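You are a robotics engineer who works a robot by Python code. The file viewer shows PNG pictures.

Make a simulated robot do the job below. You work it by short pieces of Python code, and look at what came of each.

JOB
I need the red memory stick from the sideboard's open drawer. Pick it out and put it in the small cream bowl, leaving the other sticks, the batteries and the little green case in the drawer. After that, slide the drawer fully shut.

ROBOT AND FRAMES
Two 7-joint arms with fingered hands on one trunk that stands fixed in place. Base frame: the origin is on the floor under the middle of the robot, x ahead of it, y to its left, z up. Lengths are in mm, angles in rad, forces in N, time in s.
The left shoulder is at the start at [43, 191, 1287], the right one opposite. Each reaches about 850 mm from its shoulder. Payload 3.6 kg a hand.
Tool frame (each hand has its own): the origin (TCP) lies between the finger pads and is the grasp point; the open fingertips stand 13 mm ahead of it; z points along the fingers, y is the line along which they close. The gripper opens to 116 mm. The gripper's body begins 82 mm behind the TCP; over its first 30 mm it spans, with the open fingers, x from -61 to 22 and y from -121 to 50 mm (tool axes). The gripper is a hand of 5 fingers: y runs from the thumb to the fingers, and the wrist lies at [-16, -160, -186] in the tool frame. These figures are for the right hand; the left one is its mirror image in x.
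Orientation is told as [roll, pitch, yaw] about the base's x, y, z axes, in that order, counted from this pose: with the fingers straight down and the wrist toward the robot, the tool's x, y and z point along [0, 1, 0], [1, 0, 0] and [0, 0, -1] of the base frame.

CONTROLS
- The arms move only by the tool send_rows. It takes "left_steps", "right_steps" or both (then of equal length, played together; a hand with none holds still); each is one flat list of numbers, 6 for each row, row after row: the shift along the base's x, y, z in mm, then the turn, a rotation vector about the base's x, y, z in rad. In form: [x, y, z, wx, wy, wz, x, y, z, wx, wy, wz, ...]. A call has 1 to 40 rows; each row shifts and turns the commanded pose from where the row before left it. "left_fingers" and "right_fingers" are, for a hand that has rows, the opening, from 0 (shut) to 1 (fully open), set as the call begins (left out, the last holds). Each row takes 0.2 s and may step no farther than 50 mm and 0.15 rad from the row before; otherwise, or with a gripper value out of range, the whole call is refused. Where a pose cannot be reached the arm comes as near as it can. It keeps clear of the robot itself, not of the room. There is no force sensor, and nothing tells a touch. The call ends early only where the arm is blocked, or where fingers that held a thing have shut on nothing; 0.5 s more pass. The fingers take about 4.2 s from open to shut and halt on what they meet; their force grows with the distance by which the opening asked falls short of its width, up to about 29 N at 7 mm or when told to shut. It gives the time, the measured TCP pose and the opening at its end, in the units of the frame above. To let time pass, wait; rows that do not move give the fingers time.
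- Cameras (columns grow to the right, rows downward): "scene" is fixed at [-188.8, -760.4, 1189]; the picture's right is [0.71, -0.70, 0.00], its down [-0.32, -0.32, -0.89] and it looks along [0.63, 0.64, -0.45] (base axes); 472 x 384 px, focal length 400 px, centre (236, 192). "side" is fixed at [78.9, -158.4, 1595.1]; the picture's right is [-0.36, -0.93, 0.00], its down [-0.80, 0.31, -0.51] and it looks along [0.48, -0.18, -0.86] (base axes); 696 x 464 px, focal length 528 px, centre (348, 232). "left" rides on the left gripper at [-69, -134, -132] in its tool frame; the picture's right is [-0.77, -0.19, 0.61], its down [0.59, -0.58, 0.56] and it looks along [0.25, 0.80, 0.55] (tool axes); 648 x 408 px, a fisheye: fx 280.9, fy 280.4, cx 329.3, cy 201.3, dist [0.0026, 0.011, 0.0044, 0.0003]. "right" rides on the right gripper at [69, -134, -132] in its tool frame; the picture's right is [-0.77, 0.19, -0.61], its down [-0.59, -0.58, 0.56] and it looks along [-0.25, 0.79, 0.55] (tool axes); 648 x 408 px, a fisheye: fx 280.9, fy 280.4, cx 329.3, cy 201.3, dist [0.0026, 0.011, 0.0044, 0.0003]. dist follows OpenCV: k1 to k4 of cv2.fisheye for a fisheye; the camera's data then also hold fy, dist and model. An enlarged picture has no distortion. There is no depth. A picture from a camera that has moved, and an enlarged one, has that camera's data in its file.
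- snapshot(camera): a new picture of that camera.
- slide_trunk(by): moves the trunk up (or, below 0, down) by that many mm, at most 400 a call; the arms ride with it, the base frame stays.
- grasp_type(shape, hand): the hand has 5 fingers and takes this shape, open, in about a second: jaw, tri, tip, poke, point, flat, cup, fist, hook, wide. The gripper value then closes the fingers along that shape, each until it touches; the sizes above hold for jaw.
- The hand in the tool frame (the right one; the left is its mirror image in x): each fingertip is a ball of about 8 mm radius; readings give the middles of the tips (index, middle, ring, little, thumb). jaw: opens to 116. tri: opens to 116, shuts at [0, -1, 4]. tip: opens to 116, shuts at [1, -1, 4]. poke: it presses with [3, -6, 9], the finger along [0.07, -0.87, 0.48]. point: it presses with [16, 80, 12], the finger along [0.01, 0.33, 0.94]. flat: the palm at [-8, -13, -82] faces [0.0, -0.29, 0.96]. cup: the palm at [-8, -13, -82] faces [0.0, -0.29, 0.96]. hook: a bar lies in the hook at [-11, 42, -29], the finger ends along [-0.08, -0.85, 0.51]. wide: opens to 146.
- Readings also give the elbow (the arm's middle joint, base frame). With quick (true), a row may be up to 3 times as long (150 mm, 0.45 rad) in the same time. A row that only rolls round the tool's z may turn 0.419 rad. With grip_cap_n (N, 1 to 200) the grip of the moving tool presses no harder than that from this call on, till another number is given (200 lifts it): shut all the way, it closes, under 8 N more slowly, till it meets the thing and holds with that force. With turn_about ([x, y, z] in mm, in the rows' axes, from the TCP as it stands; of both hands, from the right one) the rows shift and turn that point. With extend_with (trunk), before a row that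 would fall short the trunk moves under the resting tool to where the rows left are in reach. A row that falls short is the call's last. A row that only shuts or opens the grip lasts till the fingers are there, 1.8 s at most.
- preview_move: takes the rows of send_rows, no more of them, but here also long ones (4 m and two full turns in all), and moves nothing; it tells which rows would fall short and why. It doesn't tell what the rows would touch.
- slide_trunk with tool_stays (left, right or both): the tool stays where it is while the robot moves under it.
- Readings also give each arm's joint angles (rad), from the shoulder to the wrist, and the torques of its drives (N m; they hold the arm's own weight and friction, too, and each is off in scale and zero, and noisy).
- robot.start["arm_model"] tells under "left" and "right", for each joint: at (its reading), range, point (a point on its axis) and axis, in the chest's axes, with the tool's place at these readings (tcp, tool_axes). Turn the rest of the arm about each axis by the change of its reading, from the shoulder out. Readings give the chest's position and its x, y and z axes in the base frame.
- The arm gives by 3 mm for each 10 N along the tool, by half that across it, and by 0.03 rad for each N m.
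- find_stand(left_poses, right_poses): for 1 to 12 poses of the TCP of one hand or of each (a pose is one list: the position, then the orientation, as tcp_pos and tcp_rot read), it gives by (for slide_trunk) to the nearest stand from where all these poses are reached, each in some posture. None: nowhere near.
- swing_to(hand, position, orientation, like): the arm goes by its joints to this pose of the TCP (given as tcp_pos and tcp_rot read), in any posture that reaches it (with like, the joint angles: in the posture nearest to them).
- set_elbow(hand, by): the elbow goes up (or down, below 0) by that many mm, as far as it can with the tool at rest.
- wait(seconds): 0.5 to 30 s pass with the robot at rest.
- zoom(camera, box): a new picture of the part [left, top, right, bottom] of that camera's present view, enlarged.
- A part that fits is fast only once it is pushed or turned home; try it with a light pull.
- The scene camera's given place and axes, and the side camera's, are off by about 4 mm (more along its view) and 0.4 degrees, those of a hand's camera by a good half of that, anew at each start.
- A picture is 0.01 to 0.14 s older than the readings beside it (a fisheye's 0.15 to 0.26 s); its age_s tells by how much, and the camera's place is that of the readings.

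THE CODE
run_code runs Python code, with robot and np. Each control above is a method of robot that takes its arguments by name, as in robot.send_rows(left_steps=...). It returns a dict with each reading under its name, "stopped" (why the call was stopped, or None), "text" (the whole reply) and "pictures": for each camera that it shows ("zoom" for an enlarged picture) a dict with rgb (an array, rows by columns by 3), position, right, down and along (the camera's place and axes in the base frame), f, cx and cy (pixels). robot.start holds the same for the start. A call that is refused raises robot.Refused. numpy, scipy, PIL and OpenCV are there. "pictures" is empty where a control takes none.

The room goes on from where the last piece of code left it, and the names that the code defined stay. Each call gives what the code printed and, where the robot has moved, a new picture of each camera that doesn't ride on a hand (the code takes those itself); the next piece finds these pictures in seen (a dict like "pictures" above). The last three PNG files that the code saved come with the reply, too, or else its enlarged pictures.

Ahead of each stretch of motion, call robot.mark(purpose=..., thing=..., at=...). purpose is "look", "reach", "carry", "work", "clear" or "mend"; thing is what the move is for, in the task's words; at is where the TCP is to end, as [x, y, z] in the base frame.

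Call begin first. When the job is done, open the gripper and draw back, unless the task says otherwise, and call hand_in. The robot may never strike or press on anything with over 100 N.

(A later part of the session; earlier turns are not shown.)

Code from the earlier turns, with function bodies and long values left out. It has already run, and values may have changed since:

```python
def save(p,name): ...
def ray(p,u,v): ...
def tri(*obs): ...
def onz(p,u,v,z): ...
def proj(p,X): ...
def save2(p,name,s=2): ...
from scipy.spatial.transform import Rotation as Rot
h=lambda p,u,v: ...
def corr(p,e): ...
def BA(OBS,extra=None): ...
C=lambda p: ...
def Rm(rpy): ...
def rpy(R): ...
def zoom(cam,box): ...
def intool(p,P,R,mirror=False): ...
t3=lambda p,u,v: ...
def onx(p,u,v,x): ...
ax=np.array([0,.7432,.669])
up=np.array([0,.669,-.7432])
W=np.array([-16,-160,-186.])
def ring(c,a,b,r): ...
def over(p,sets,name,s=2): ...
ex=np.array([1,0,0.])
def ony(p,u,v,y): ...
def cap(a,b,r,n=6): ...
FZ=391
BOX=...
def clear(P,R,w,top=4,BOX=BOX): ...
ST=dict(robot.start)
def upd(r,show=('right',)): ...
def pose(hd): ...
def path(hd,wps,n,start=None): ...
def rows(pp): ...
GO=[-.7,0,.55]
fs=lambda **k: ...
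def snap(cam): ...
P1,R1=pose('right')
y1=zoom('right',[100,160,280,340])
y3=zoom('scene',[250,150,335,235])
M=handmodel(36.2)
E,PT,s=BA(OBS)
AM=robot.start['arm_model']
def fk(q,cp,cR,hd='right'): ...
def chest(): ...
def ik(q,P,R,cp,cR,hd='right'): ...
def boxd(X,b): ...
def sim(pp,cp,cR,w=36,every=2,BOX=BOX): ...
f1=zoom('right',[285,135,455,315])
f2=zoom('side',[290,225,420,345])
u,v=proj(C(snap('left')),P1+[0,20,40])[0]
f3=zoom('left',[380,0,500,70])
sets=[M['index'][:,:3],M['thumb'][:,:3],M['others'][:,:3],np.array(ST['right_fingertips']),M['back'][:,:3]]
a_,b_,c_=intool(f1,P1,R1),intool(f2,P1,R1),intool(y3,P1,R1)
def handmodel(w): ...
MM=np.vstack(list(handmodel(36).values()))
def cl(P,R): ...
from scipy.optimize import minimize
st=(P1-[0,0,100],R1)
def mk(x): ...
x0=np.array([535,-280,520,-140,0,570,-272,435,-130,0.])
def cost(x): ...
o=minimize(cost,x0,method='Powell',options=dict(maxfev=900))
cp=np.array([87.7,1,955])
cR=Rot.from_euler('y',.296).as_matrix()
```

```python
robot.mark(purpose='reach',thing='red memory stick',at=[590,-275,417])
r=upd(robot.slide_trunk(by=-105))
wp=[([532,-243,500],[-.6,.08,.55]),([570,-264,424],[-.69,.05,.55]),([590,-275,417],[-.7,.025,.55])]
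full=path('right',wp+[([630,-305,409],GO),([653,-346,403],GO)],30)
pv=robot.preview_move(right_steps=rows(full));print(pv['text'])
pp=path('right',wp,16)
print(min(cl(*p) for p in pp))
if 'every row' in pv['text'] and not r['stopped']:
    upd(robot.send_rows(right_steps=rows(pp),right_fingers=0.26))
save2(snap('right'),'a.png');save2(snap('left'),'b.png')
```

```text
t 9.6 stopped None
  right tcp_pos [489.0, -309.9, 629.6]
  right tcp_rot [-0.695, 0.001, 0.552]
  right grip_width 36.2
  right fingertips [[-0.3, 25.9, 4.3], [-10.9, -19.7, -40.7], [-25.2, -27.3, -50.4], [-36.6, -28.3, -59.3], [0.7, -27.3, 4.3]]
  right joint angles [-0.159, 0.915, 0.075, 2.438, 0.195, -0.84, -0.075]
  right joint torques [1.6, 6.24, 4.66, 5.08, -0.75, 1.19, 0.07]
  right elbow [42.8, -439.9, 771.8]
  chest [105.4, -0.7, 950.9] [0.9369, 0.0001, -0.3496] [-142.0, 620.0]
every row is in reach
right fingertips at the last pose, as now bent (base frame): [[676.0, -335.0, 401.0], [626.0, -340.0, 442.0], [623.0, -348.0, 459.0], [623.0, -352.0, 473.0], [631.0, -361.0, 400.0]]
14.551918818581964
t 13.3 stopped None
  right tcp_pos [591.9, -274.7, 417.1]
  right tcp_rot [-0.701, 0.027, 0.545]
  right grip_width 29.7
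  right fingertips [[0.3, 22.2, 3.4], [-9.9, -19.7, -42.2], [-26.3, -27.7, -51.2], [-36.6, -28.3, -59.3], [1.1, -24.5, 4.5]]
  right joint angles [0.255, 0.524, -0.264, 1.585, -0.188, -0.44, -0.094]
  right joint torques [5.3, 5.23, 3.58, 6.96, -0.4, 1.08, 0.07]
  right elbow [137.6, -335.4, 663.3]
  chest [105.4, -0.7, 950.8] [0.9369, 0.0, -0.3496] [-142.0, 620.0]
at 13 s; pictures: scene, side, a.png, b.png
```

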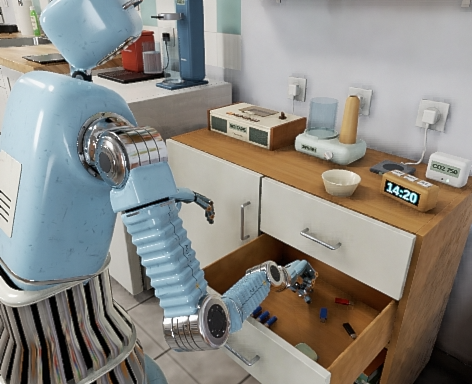

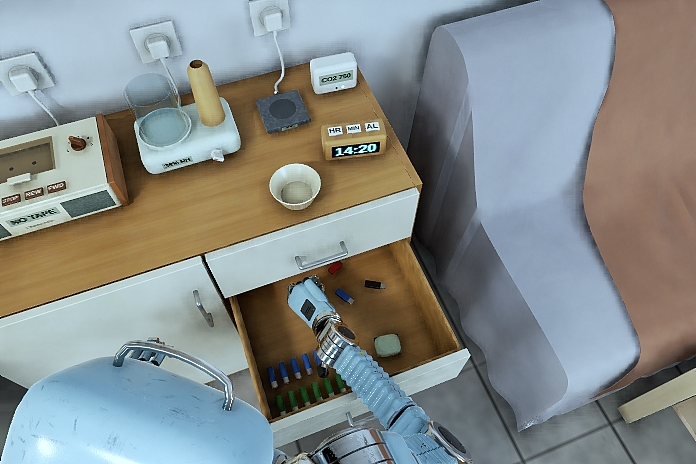

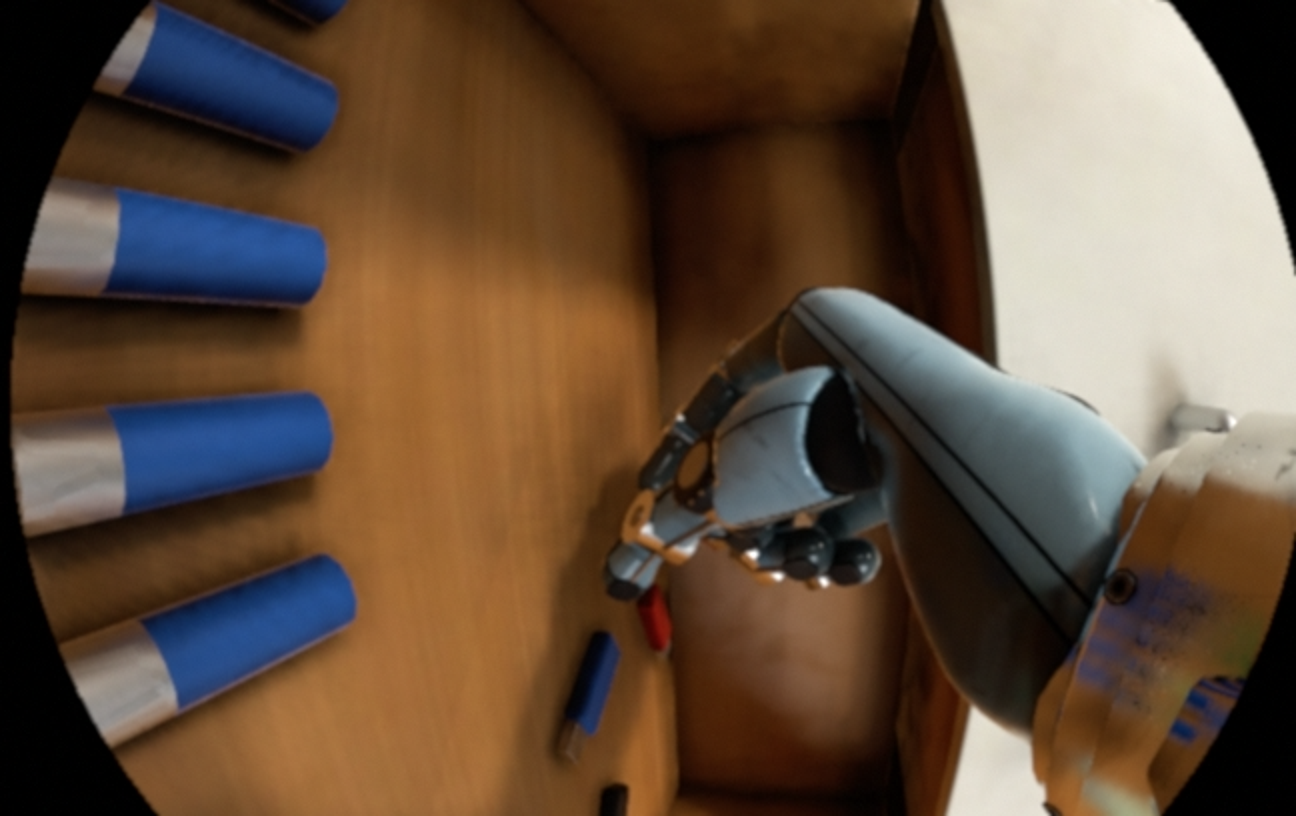

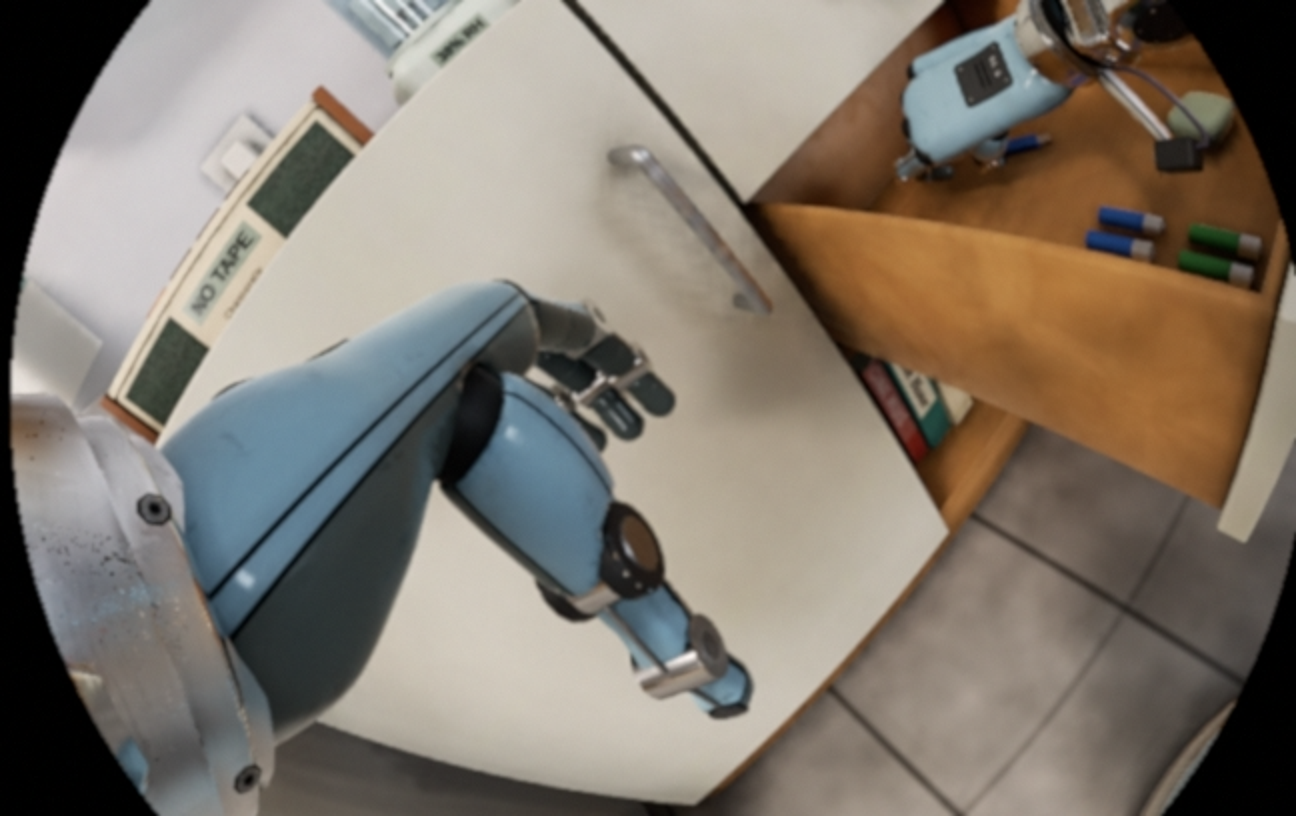

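```python
P2,R2=pose('right');FT2=np.array(ST['right_fingertips'])
g1=zoom('right',[260,225,380,395]);g2=zoom('scene',[285,255,370,330]);g3=zoom('side',[280,240,390,335])
def stickbox(c,ang=np.radians(-61.5),L=39,Wd=17.5,H=8):
    a=np.array([np.cos(ang),np.sin(ang),0]);b=np.array([-a[1],a[0],0])
    return np.array([c+a*i*L/2+b*j*Wd/2-[0,0,k*H] for i in(-1,1) for j in(-1,1) for k in(0,1)])
def bright(p,g=.65):
    q=C(p);q['rgb']=(255*(p['rgb']/255.)**g).astype(np.uint8);return q
sets=[FT2@R2.T+P2,stickbox(PT['red']),np.array([PT['blue'],PT['blueP'],PT['redP']]),np.linspace([696,-100,391],[696,-500,391],30)]
over(bright(g1),sets,'a.png');over(C(g2),sets,'b.png',3);over(C(g3),sets,'c.png')
```

```text
at 13 s; pictures: a.png, b.png, c.png
```

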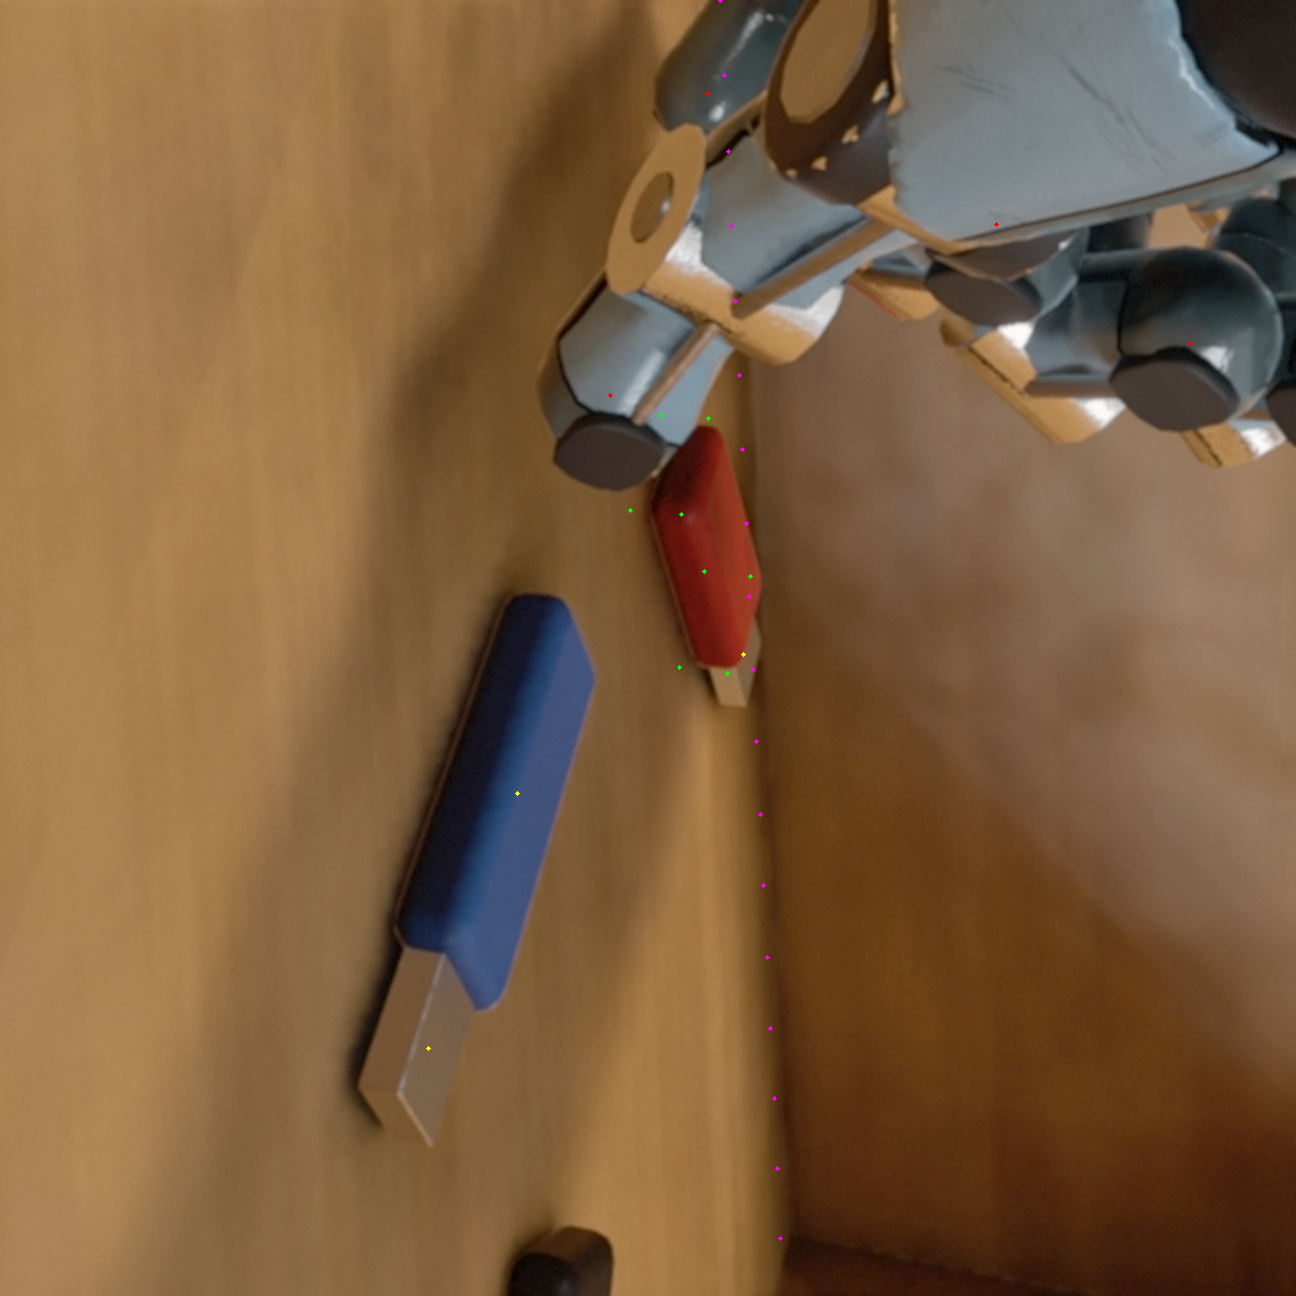

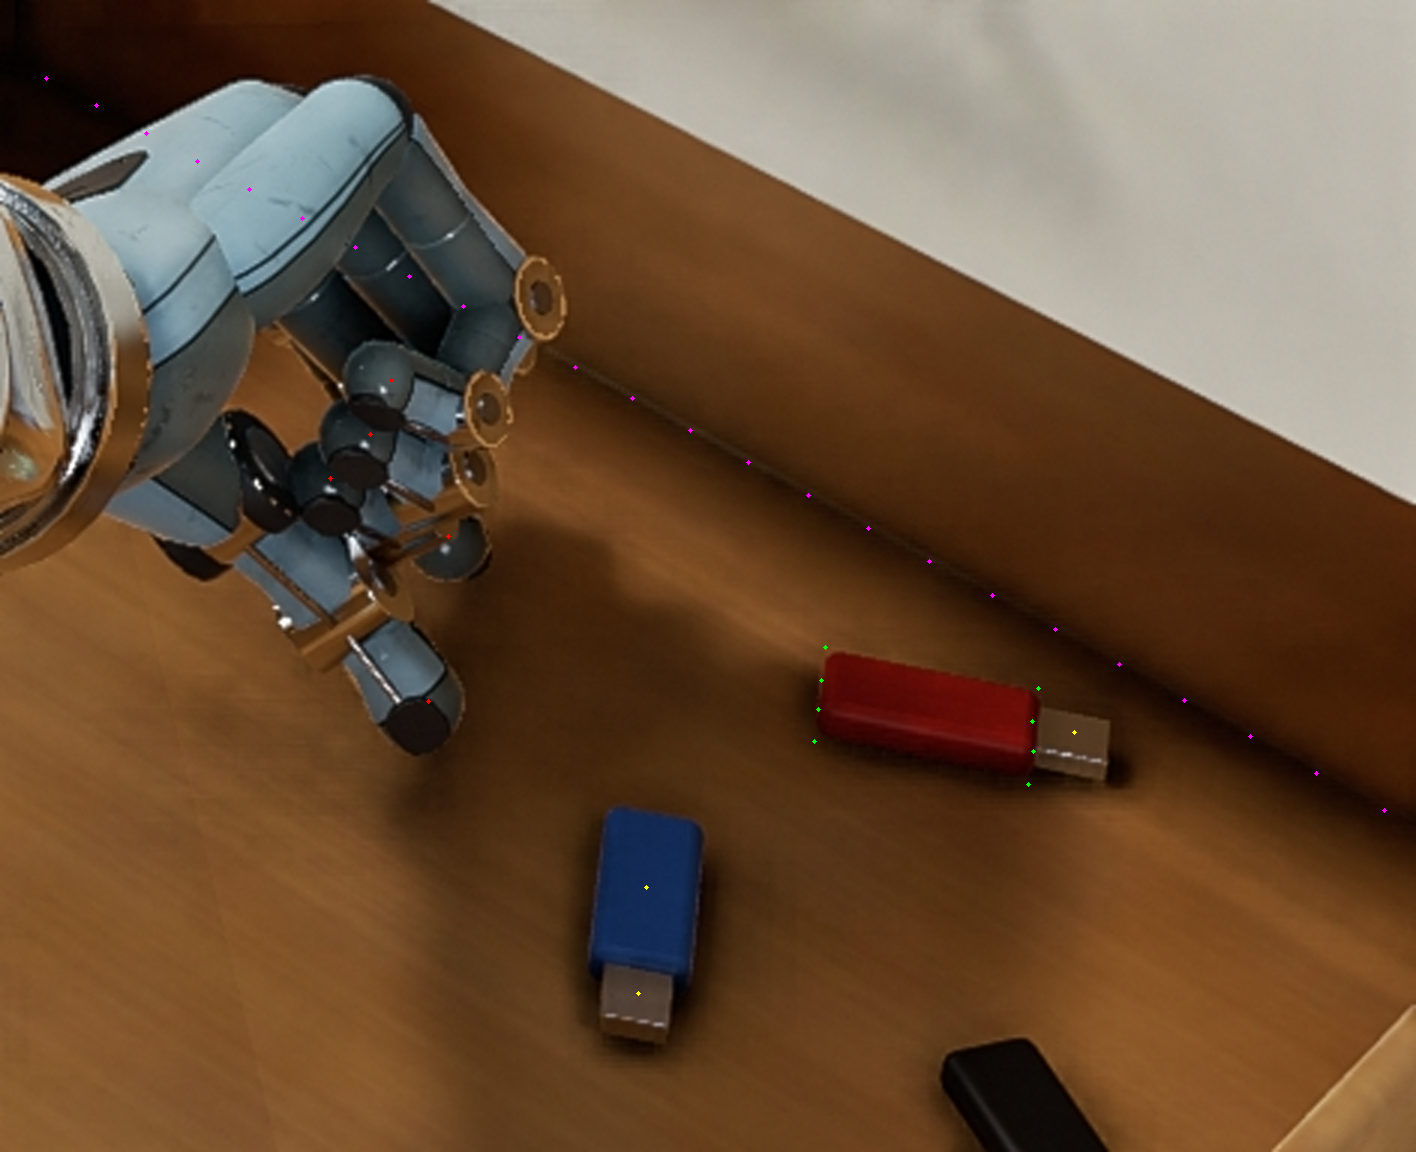

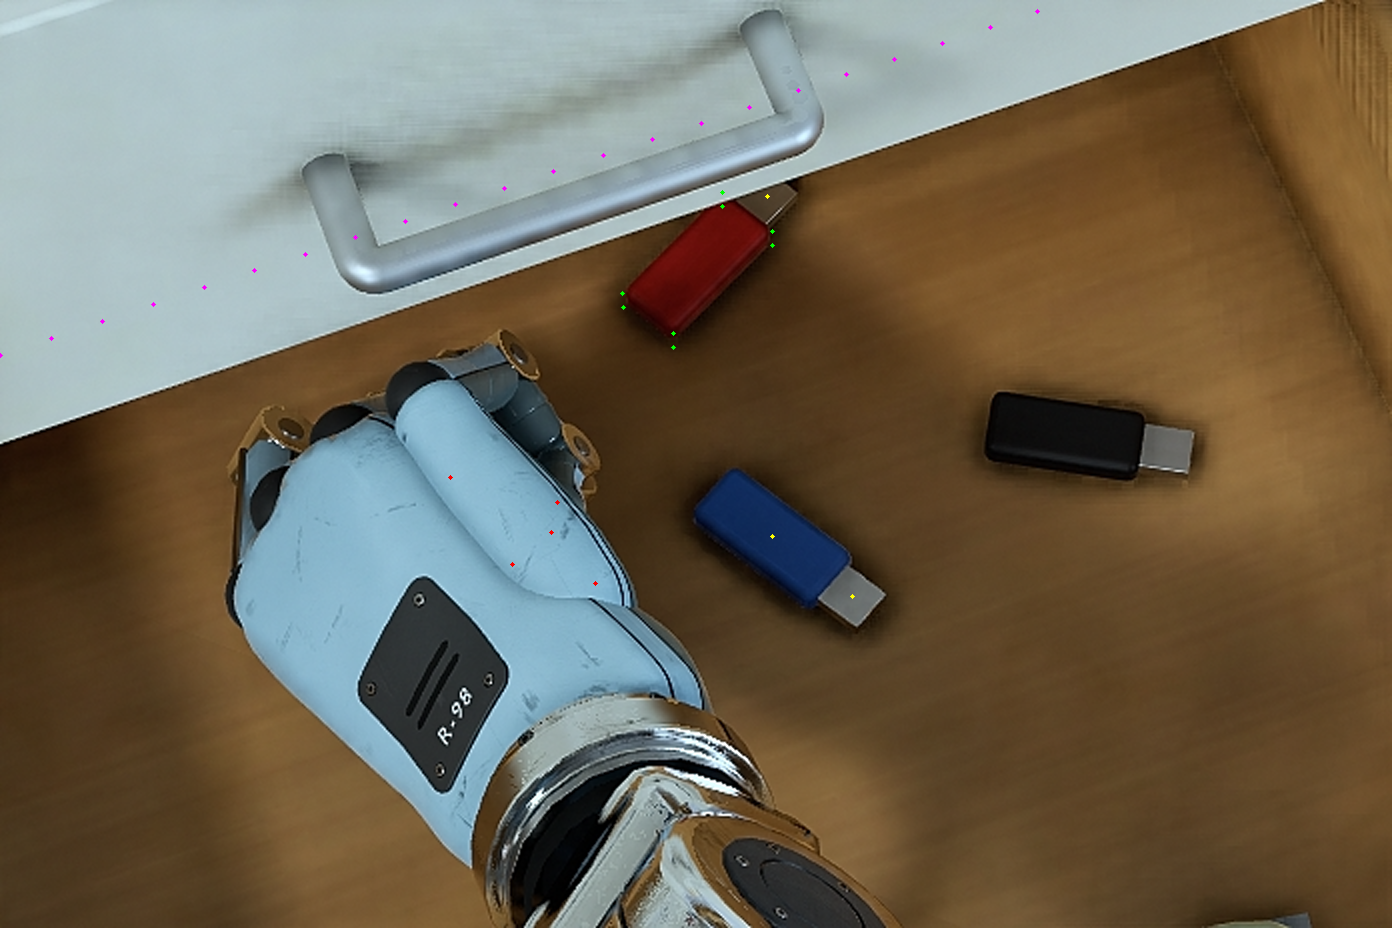

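```python
GO=[-.7,.015,.555]
robot.mark(purpose='reach',thing='red memory stick',at=[653,-345,406.5])
pp=path('right',[([626,-301,410],GO),([641,-324,407.5],GO),([653,-345.5,406.5],GO)],12)
upd(robot.send_rows(right_steps=rows(pp)))
def look():
    global g1,g2,g3
    P,R=pose('right');FT=np.array(ST['right_fingertips'])@R.T+P;print(FT[[0,4]].round(1))
    g1=zoom('right',[275,205,385,325]);g2=zoom('scene',[300,260,380,325]);g3=zoom('left',[400,0,560,110])
    sets=[FT,stickbox(PT['red']+[0,0,1.8],H=7.4)]
    over(bright(g1),sets,'a.png');over(bright(g2),sets,'b.png',3);over(bright(g3),sets,'c.png')
look()
```

```text
t 16.1 stopped None
  right tcp_pos [649.7, -345.3, 405.9]
  right tcp_rot [-0.698, 0.01, 0.563]
  right grip_width 30.2
  right fingertips [[0.3, 22.2, 3.4], [-9.9, -19.7, -42.2], [-26.3, -27.7, -51.2], [-36.6, -28.3, -59.3], [2.1, -24.8, 4.3]]
  right joint angles [0.45, 0.681, -0.349, 1.241, -0.002, -0.204, -0.07]
  right joint torques [7.74, 8.26, 4.73, 5.54, -0.18, 1.02, 0.1]
  right elbow [204.1, -369.9, 695.9]
  chest [105.4, -0.7, 950.8] [0.9369, 0.0, -0.3496] [-142.0, 620.0]
[[ 669.5 -335.1  402.9]
 [ 629.3 -359.5  401.5]]
at 16 s; pictures: scene, side, a.png, b.png, c.png
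```

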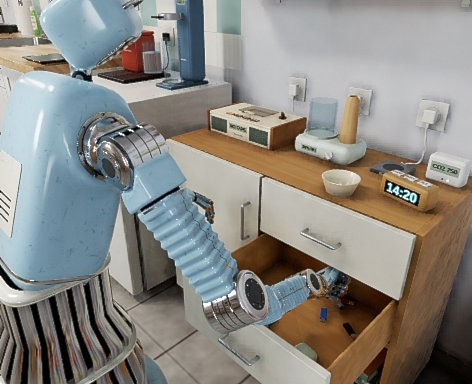

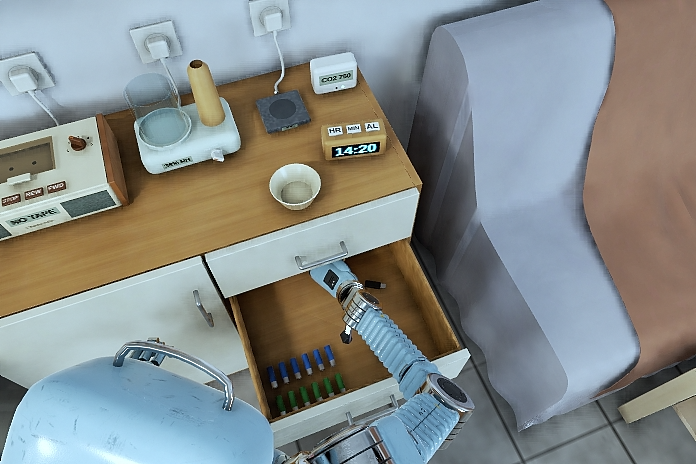

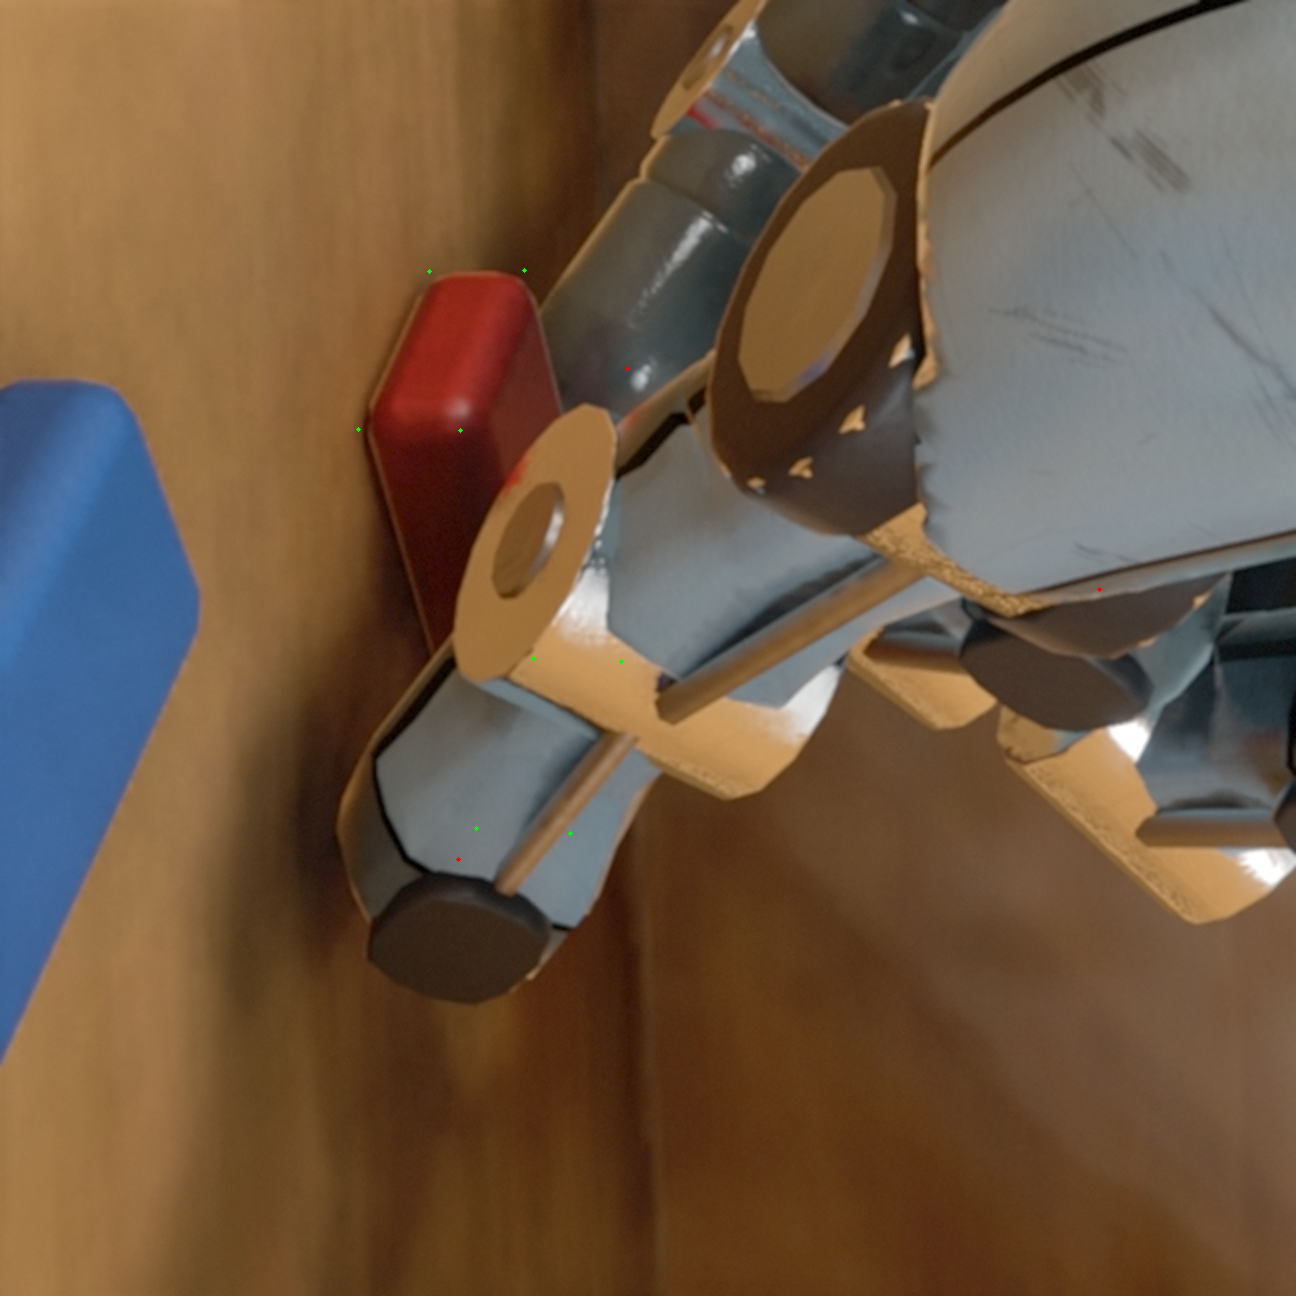

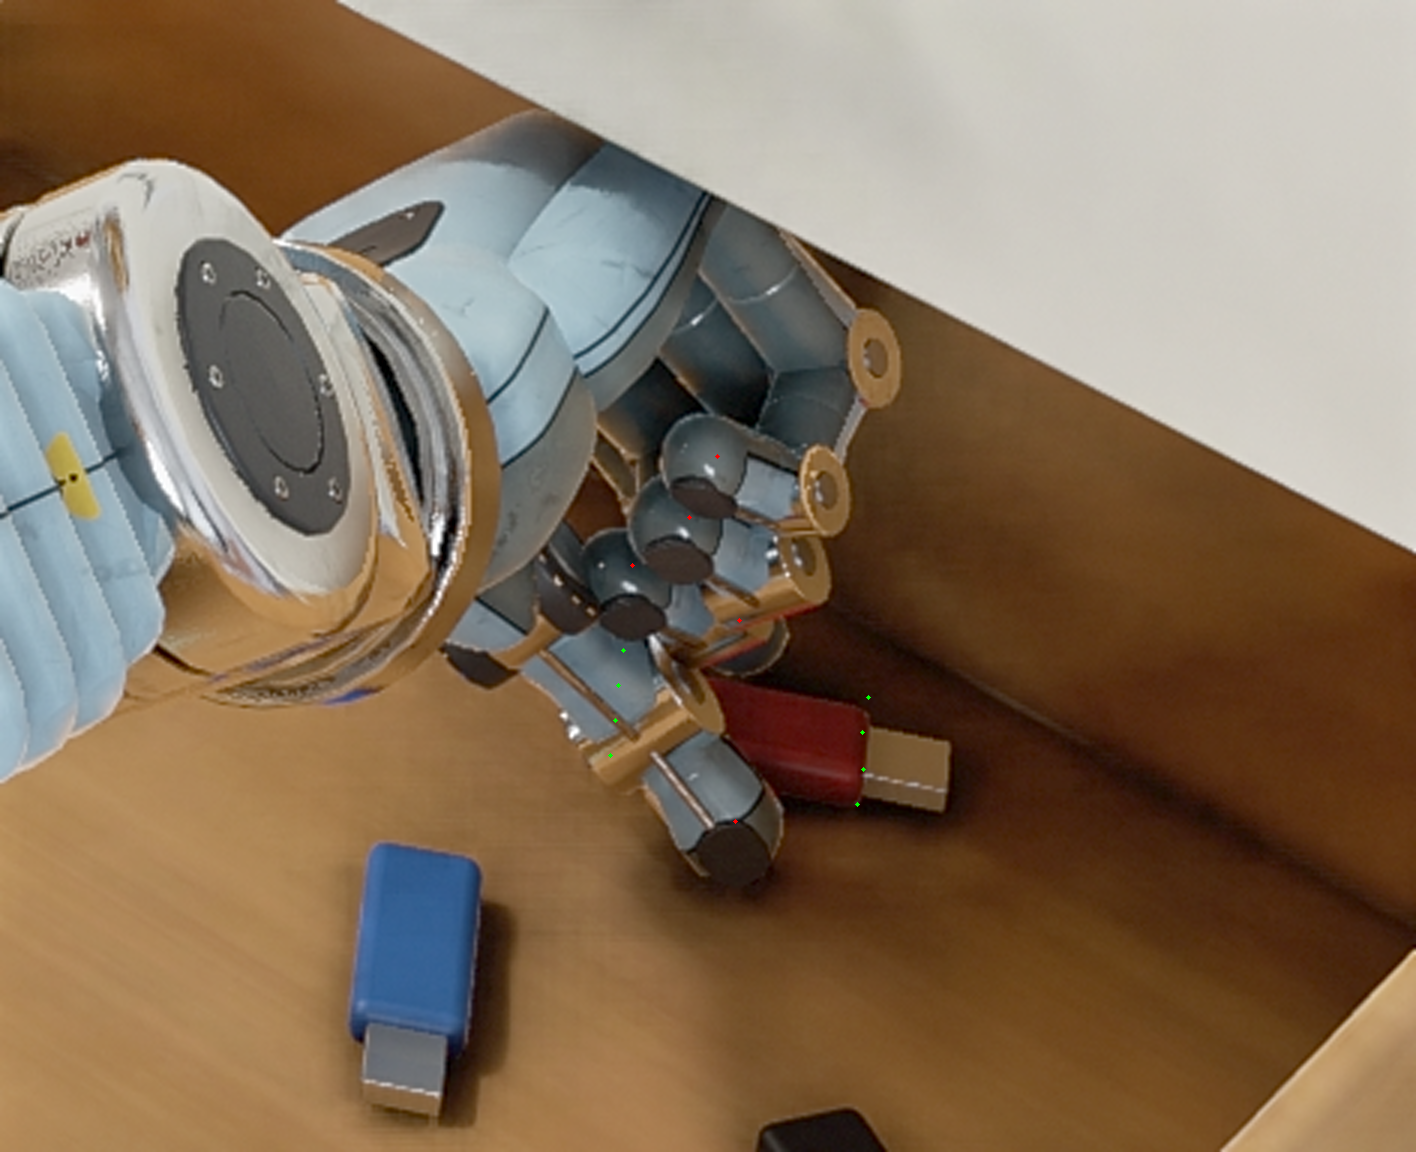

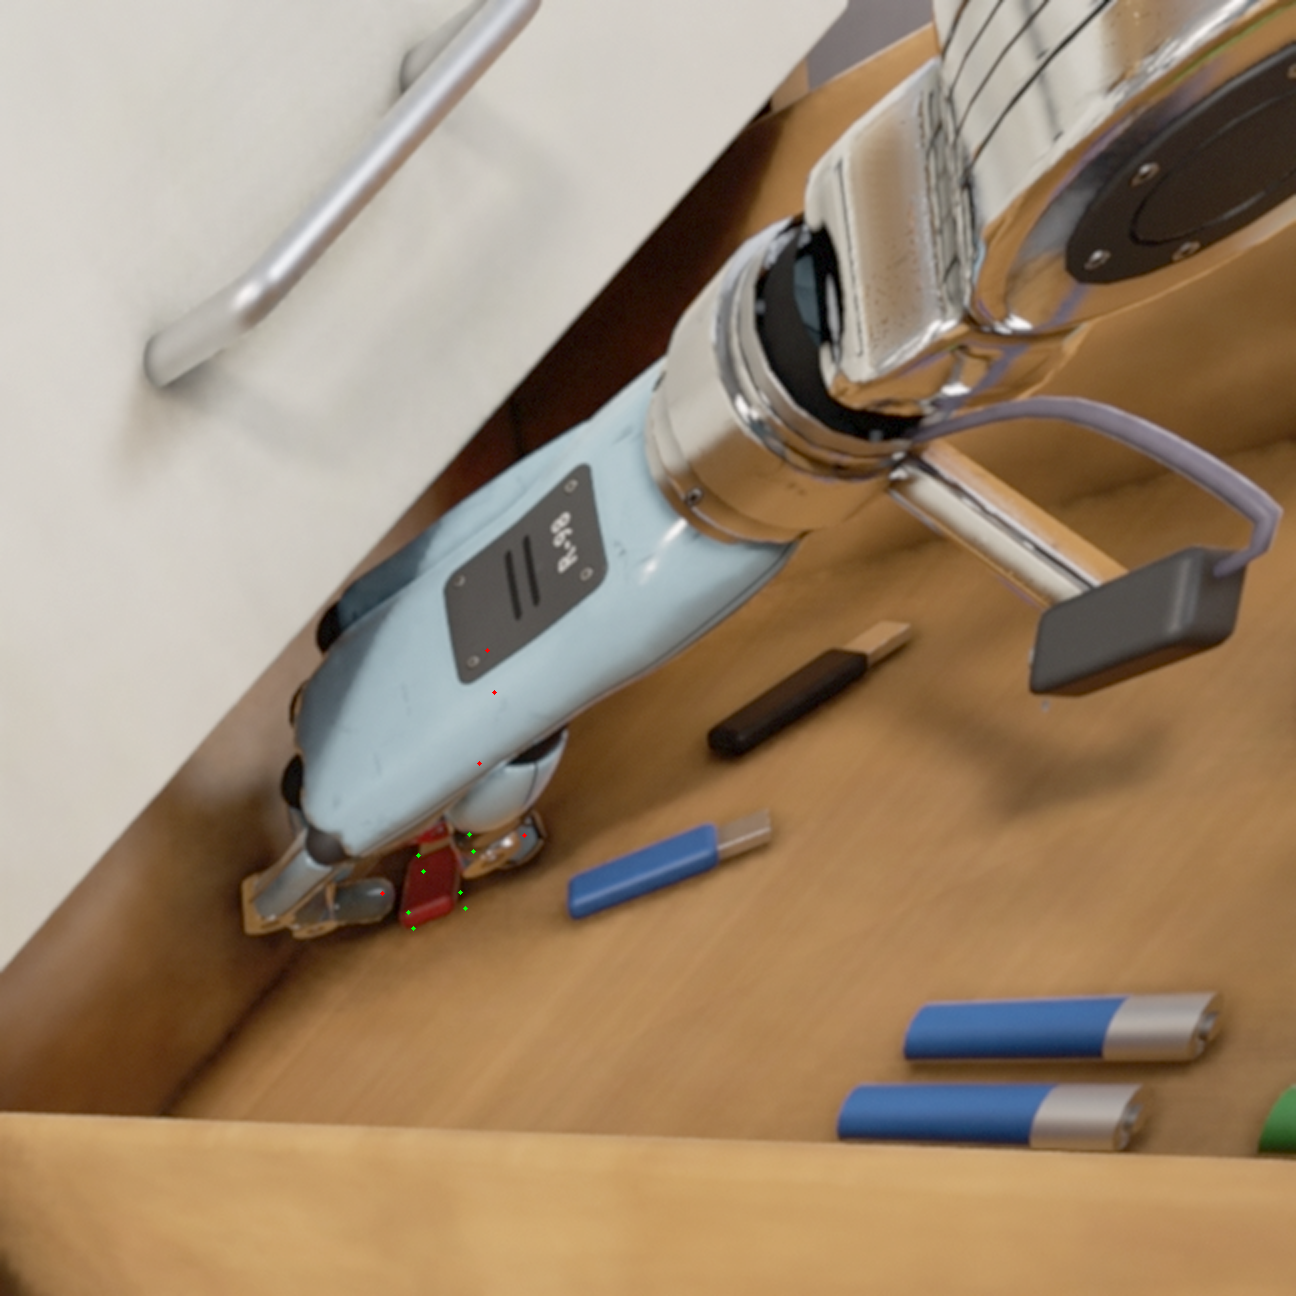

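```python
robot.mark(purpose='reach',thing='red memory stick',at=[652.7,-346.3,405])
upd(robot.send_rows(right_steps=[1.5,-.5,-.45,-.005,.008,0]*2+[0]*6*6,right_fingers=0,grip_cap_n=7))
look()
```

```text
t 18.2 stopped None
  right tcp_pos [652.3, -345.6, 405.4]
  right tcp_rot [-0.701, 0.024, 0.562]
  right grip_width 11.1
  right fingertips [[1.2, 13.3, 4.9], [-9.2, -22.0, -49.9], [-25.3, -26.9, -59.3], [-36.7, -27.7, -67.0], [0.0, -18.3, 4.7]]
  right joint angles [0.466, 0.688, -0.363, 1.232, 0.005, -0.22, -0.072]
  right joint torques [7.78, 8.38, 4.17, 4.65, -0.08, 0.9, 0.11]
  right elbow [208.6, -370.8, 692.4]
  chest [105.3, -0.7, 950.9] [0.937, -0.0001, -0.3494] [-142.0, 620.0]
[[ 664.7 -340.5  400.6]
 [ 638.4 -358.   402.2]]
at 18 s; pictures: scene, side, a.png, b.png, c.png
```

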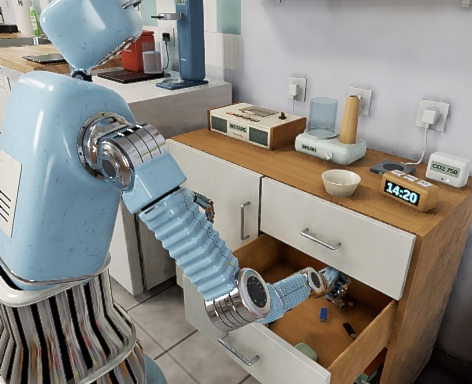

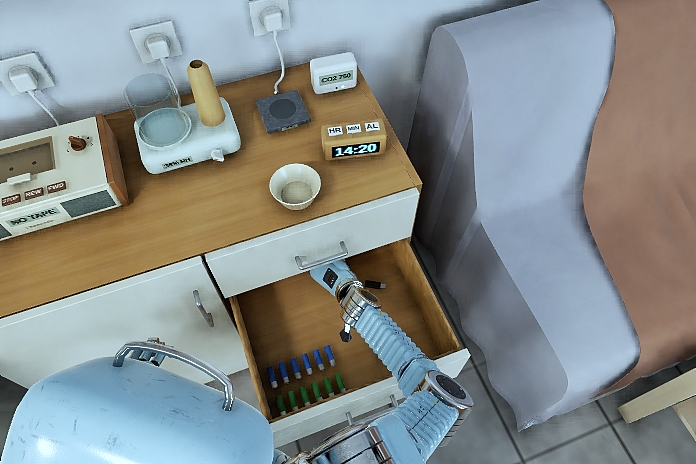

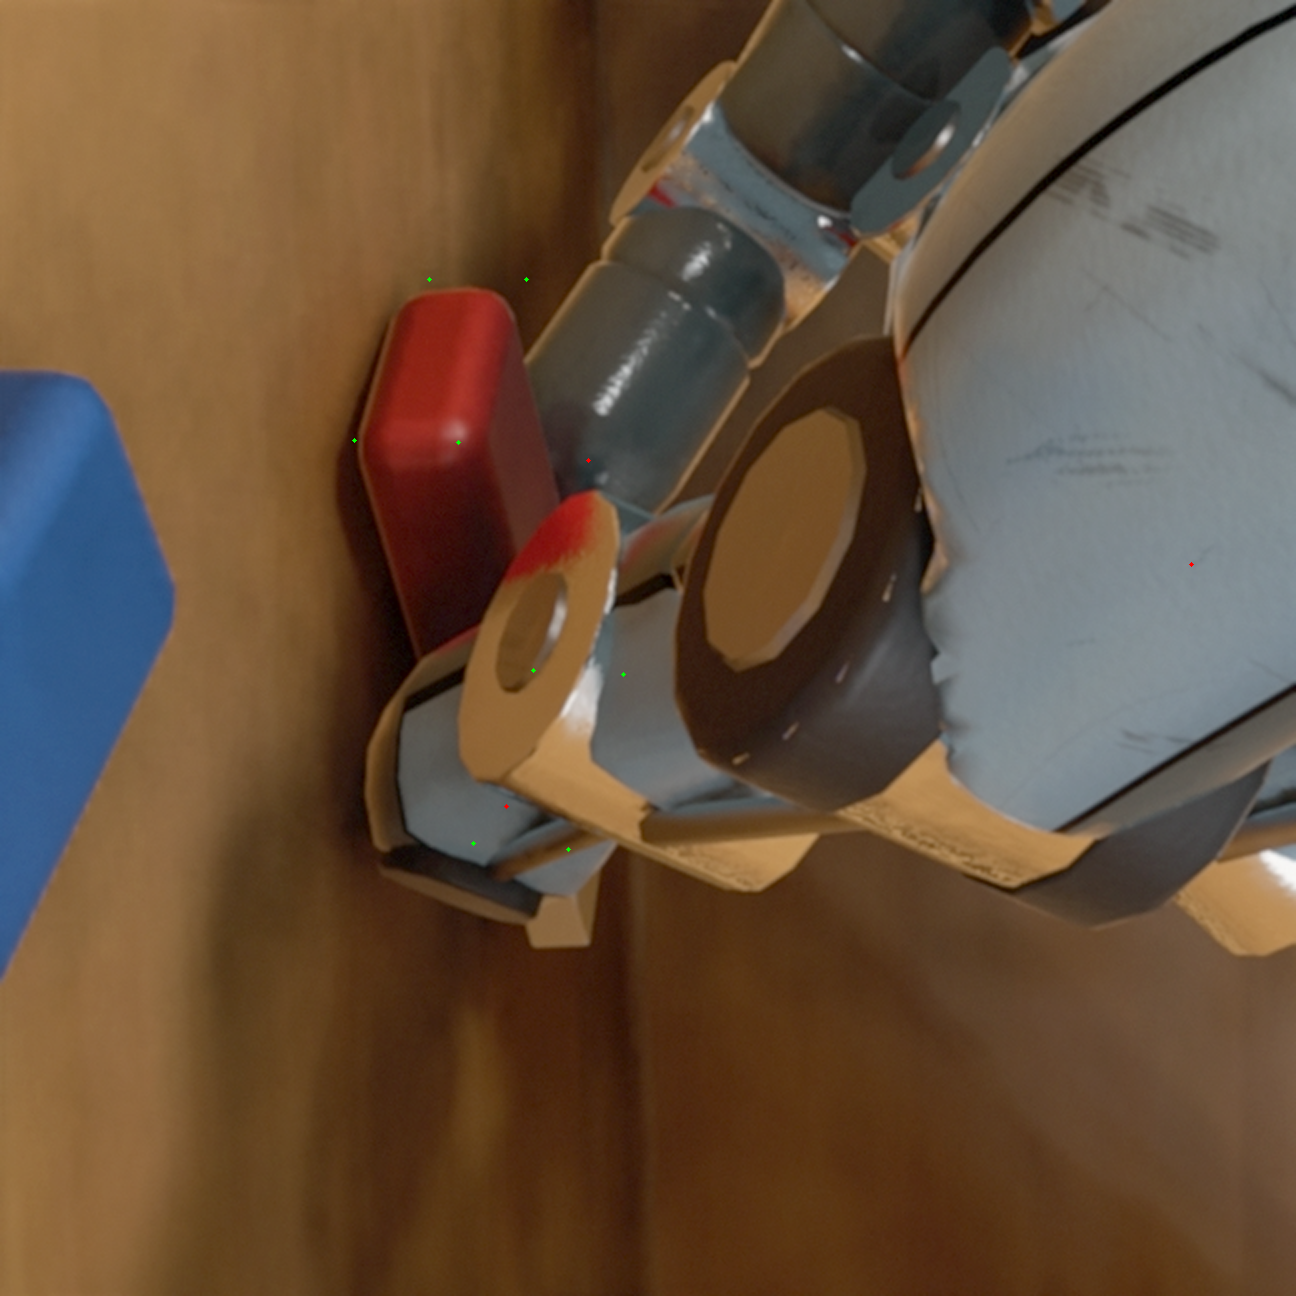

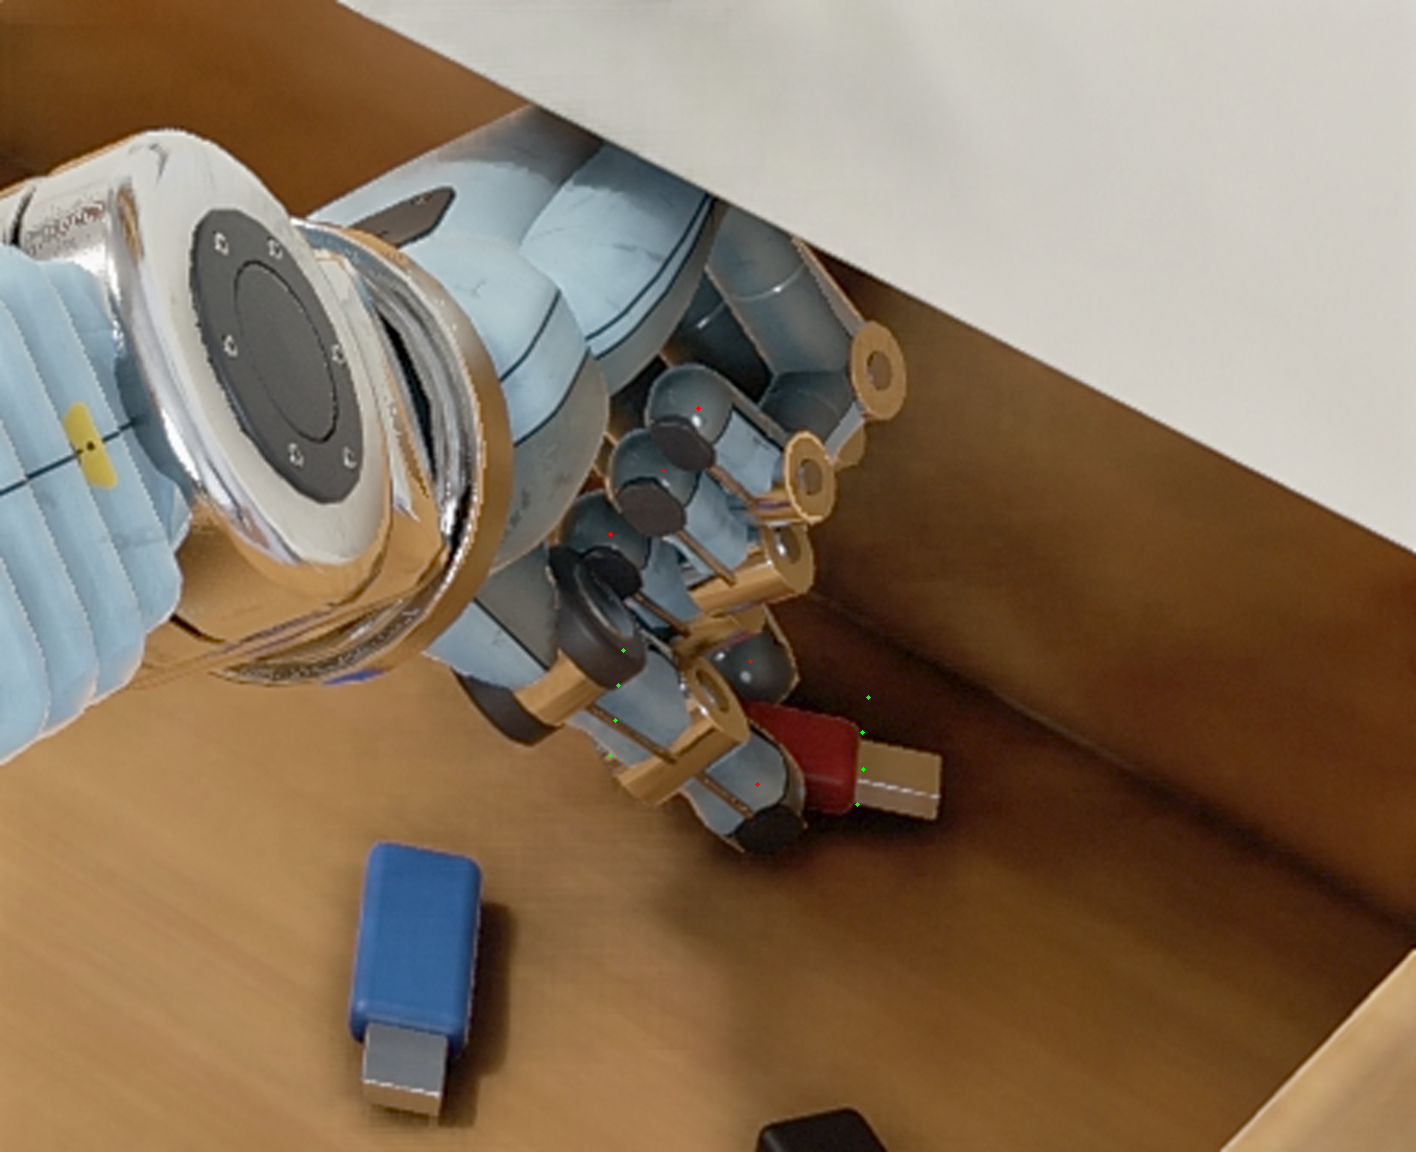

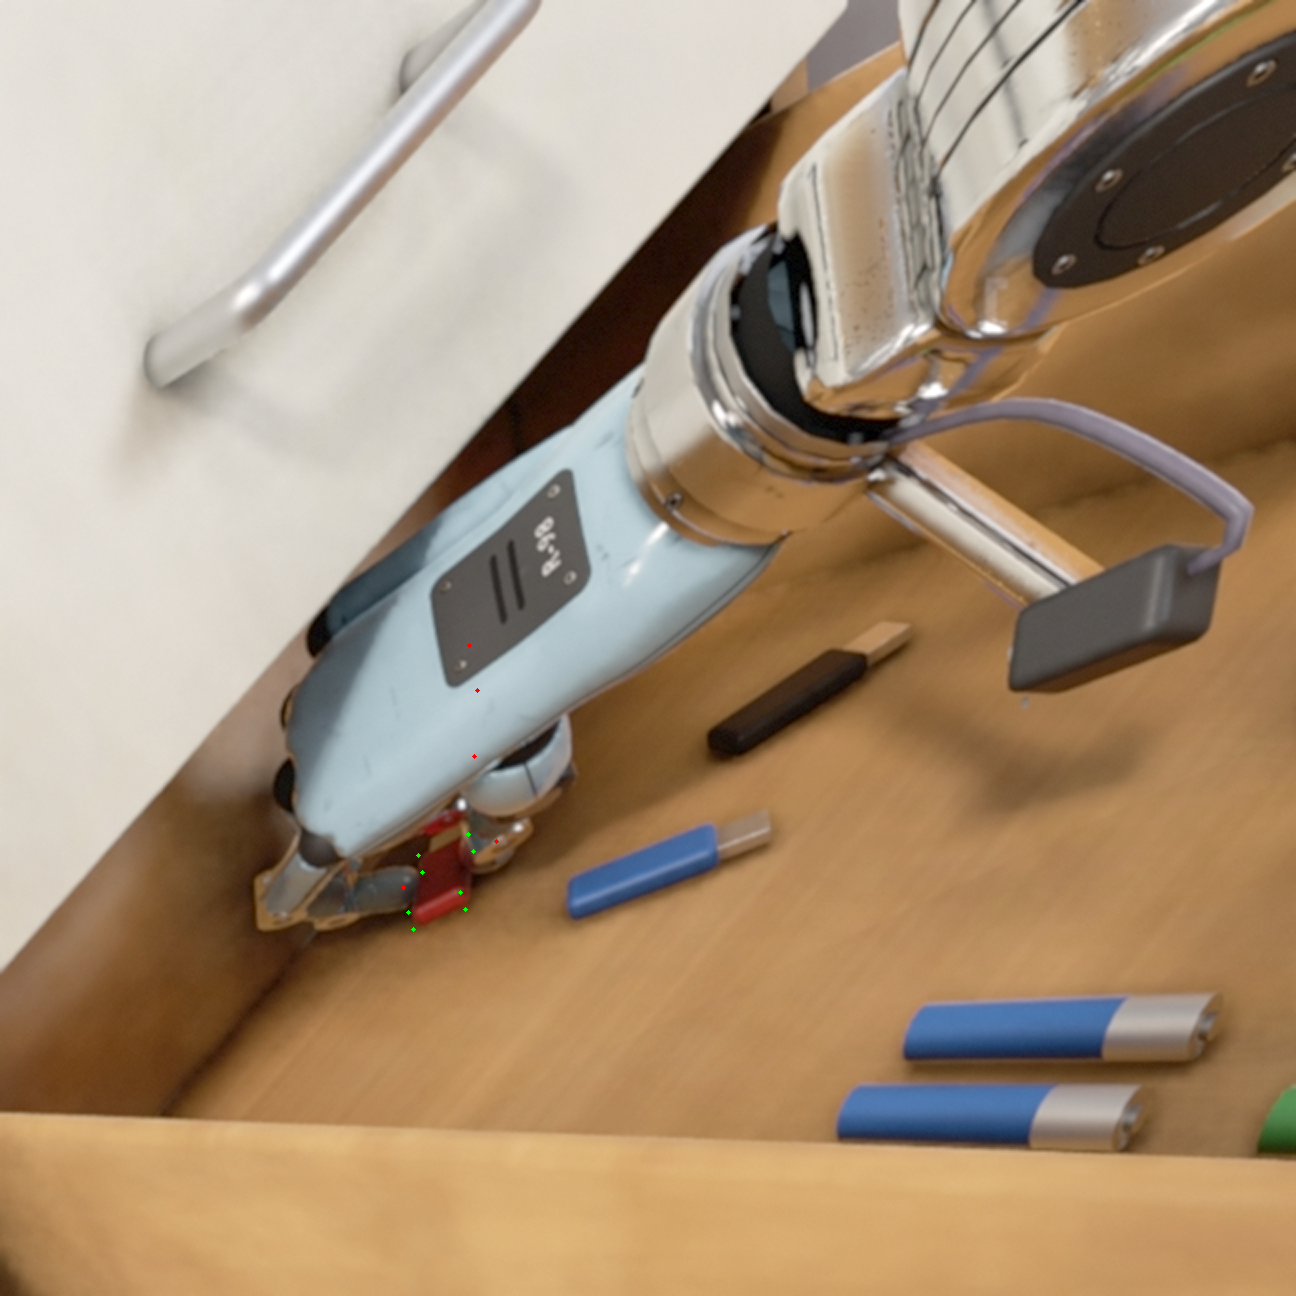

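```python
robot.mark(purpose='carry',thing='red memory stick',at=[580,-266,421])
pp=path('right',[([645,-334,411],GO),([620,-300,415],GO),([580,-266,421],[-.69,.04,.55])],13)
upd(robot.send_rows(right_steps=rows(pp)))
look()
```

```text
t 21.1 stopped None
  right tcp_pos [581.4, -268.1, 419.5]
  right tcp_rot [-0.689, 0.049, 0.544]
  right grip_width 11.5
  right fingertips [[0.5, 13.2, 5.2], [-9.2, -22.0, -49.9], [-26.0, -25.7, -59.6], [-36.7, -27.7, -67.0], [-0.5, -16.4, 2.9]]
  right joint angles [0.239, 0.534, -0.283, 1.637, -0.175, -0.496, -0.094]
  right joint torques [6.0, 5.49, 3.35, 6.66, -0.32, 1.05, 0.11]
  right elbow [132.1, -341.1, 667.6]
  chest [105.4, -0.7, 950.8] [0.9369, 0.0, -0.3496] [-142.0, 620.0]
[[ 594.  -263.9  414.5]
 [ 568.5 -278.5  418.4]]
at 21 s; pictures: scene, side, a.png, b.png, c.png
```

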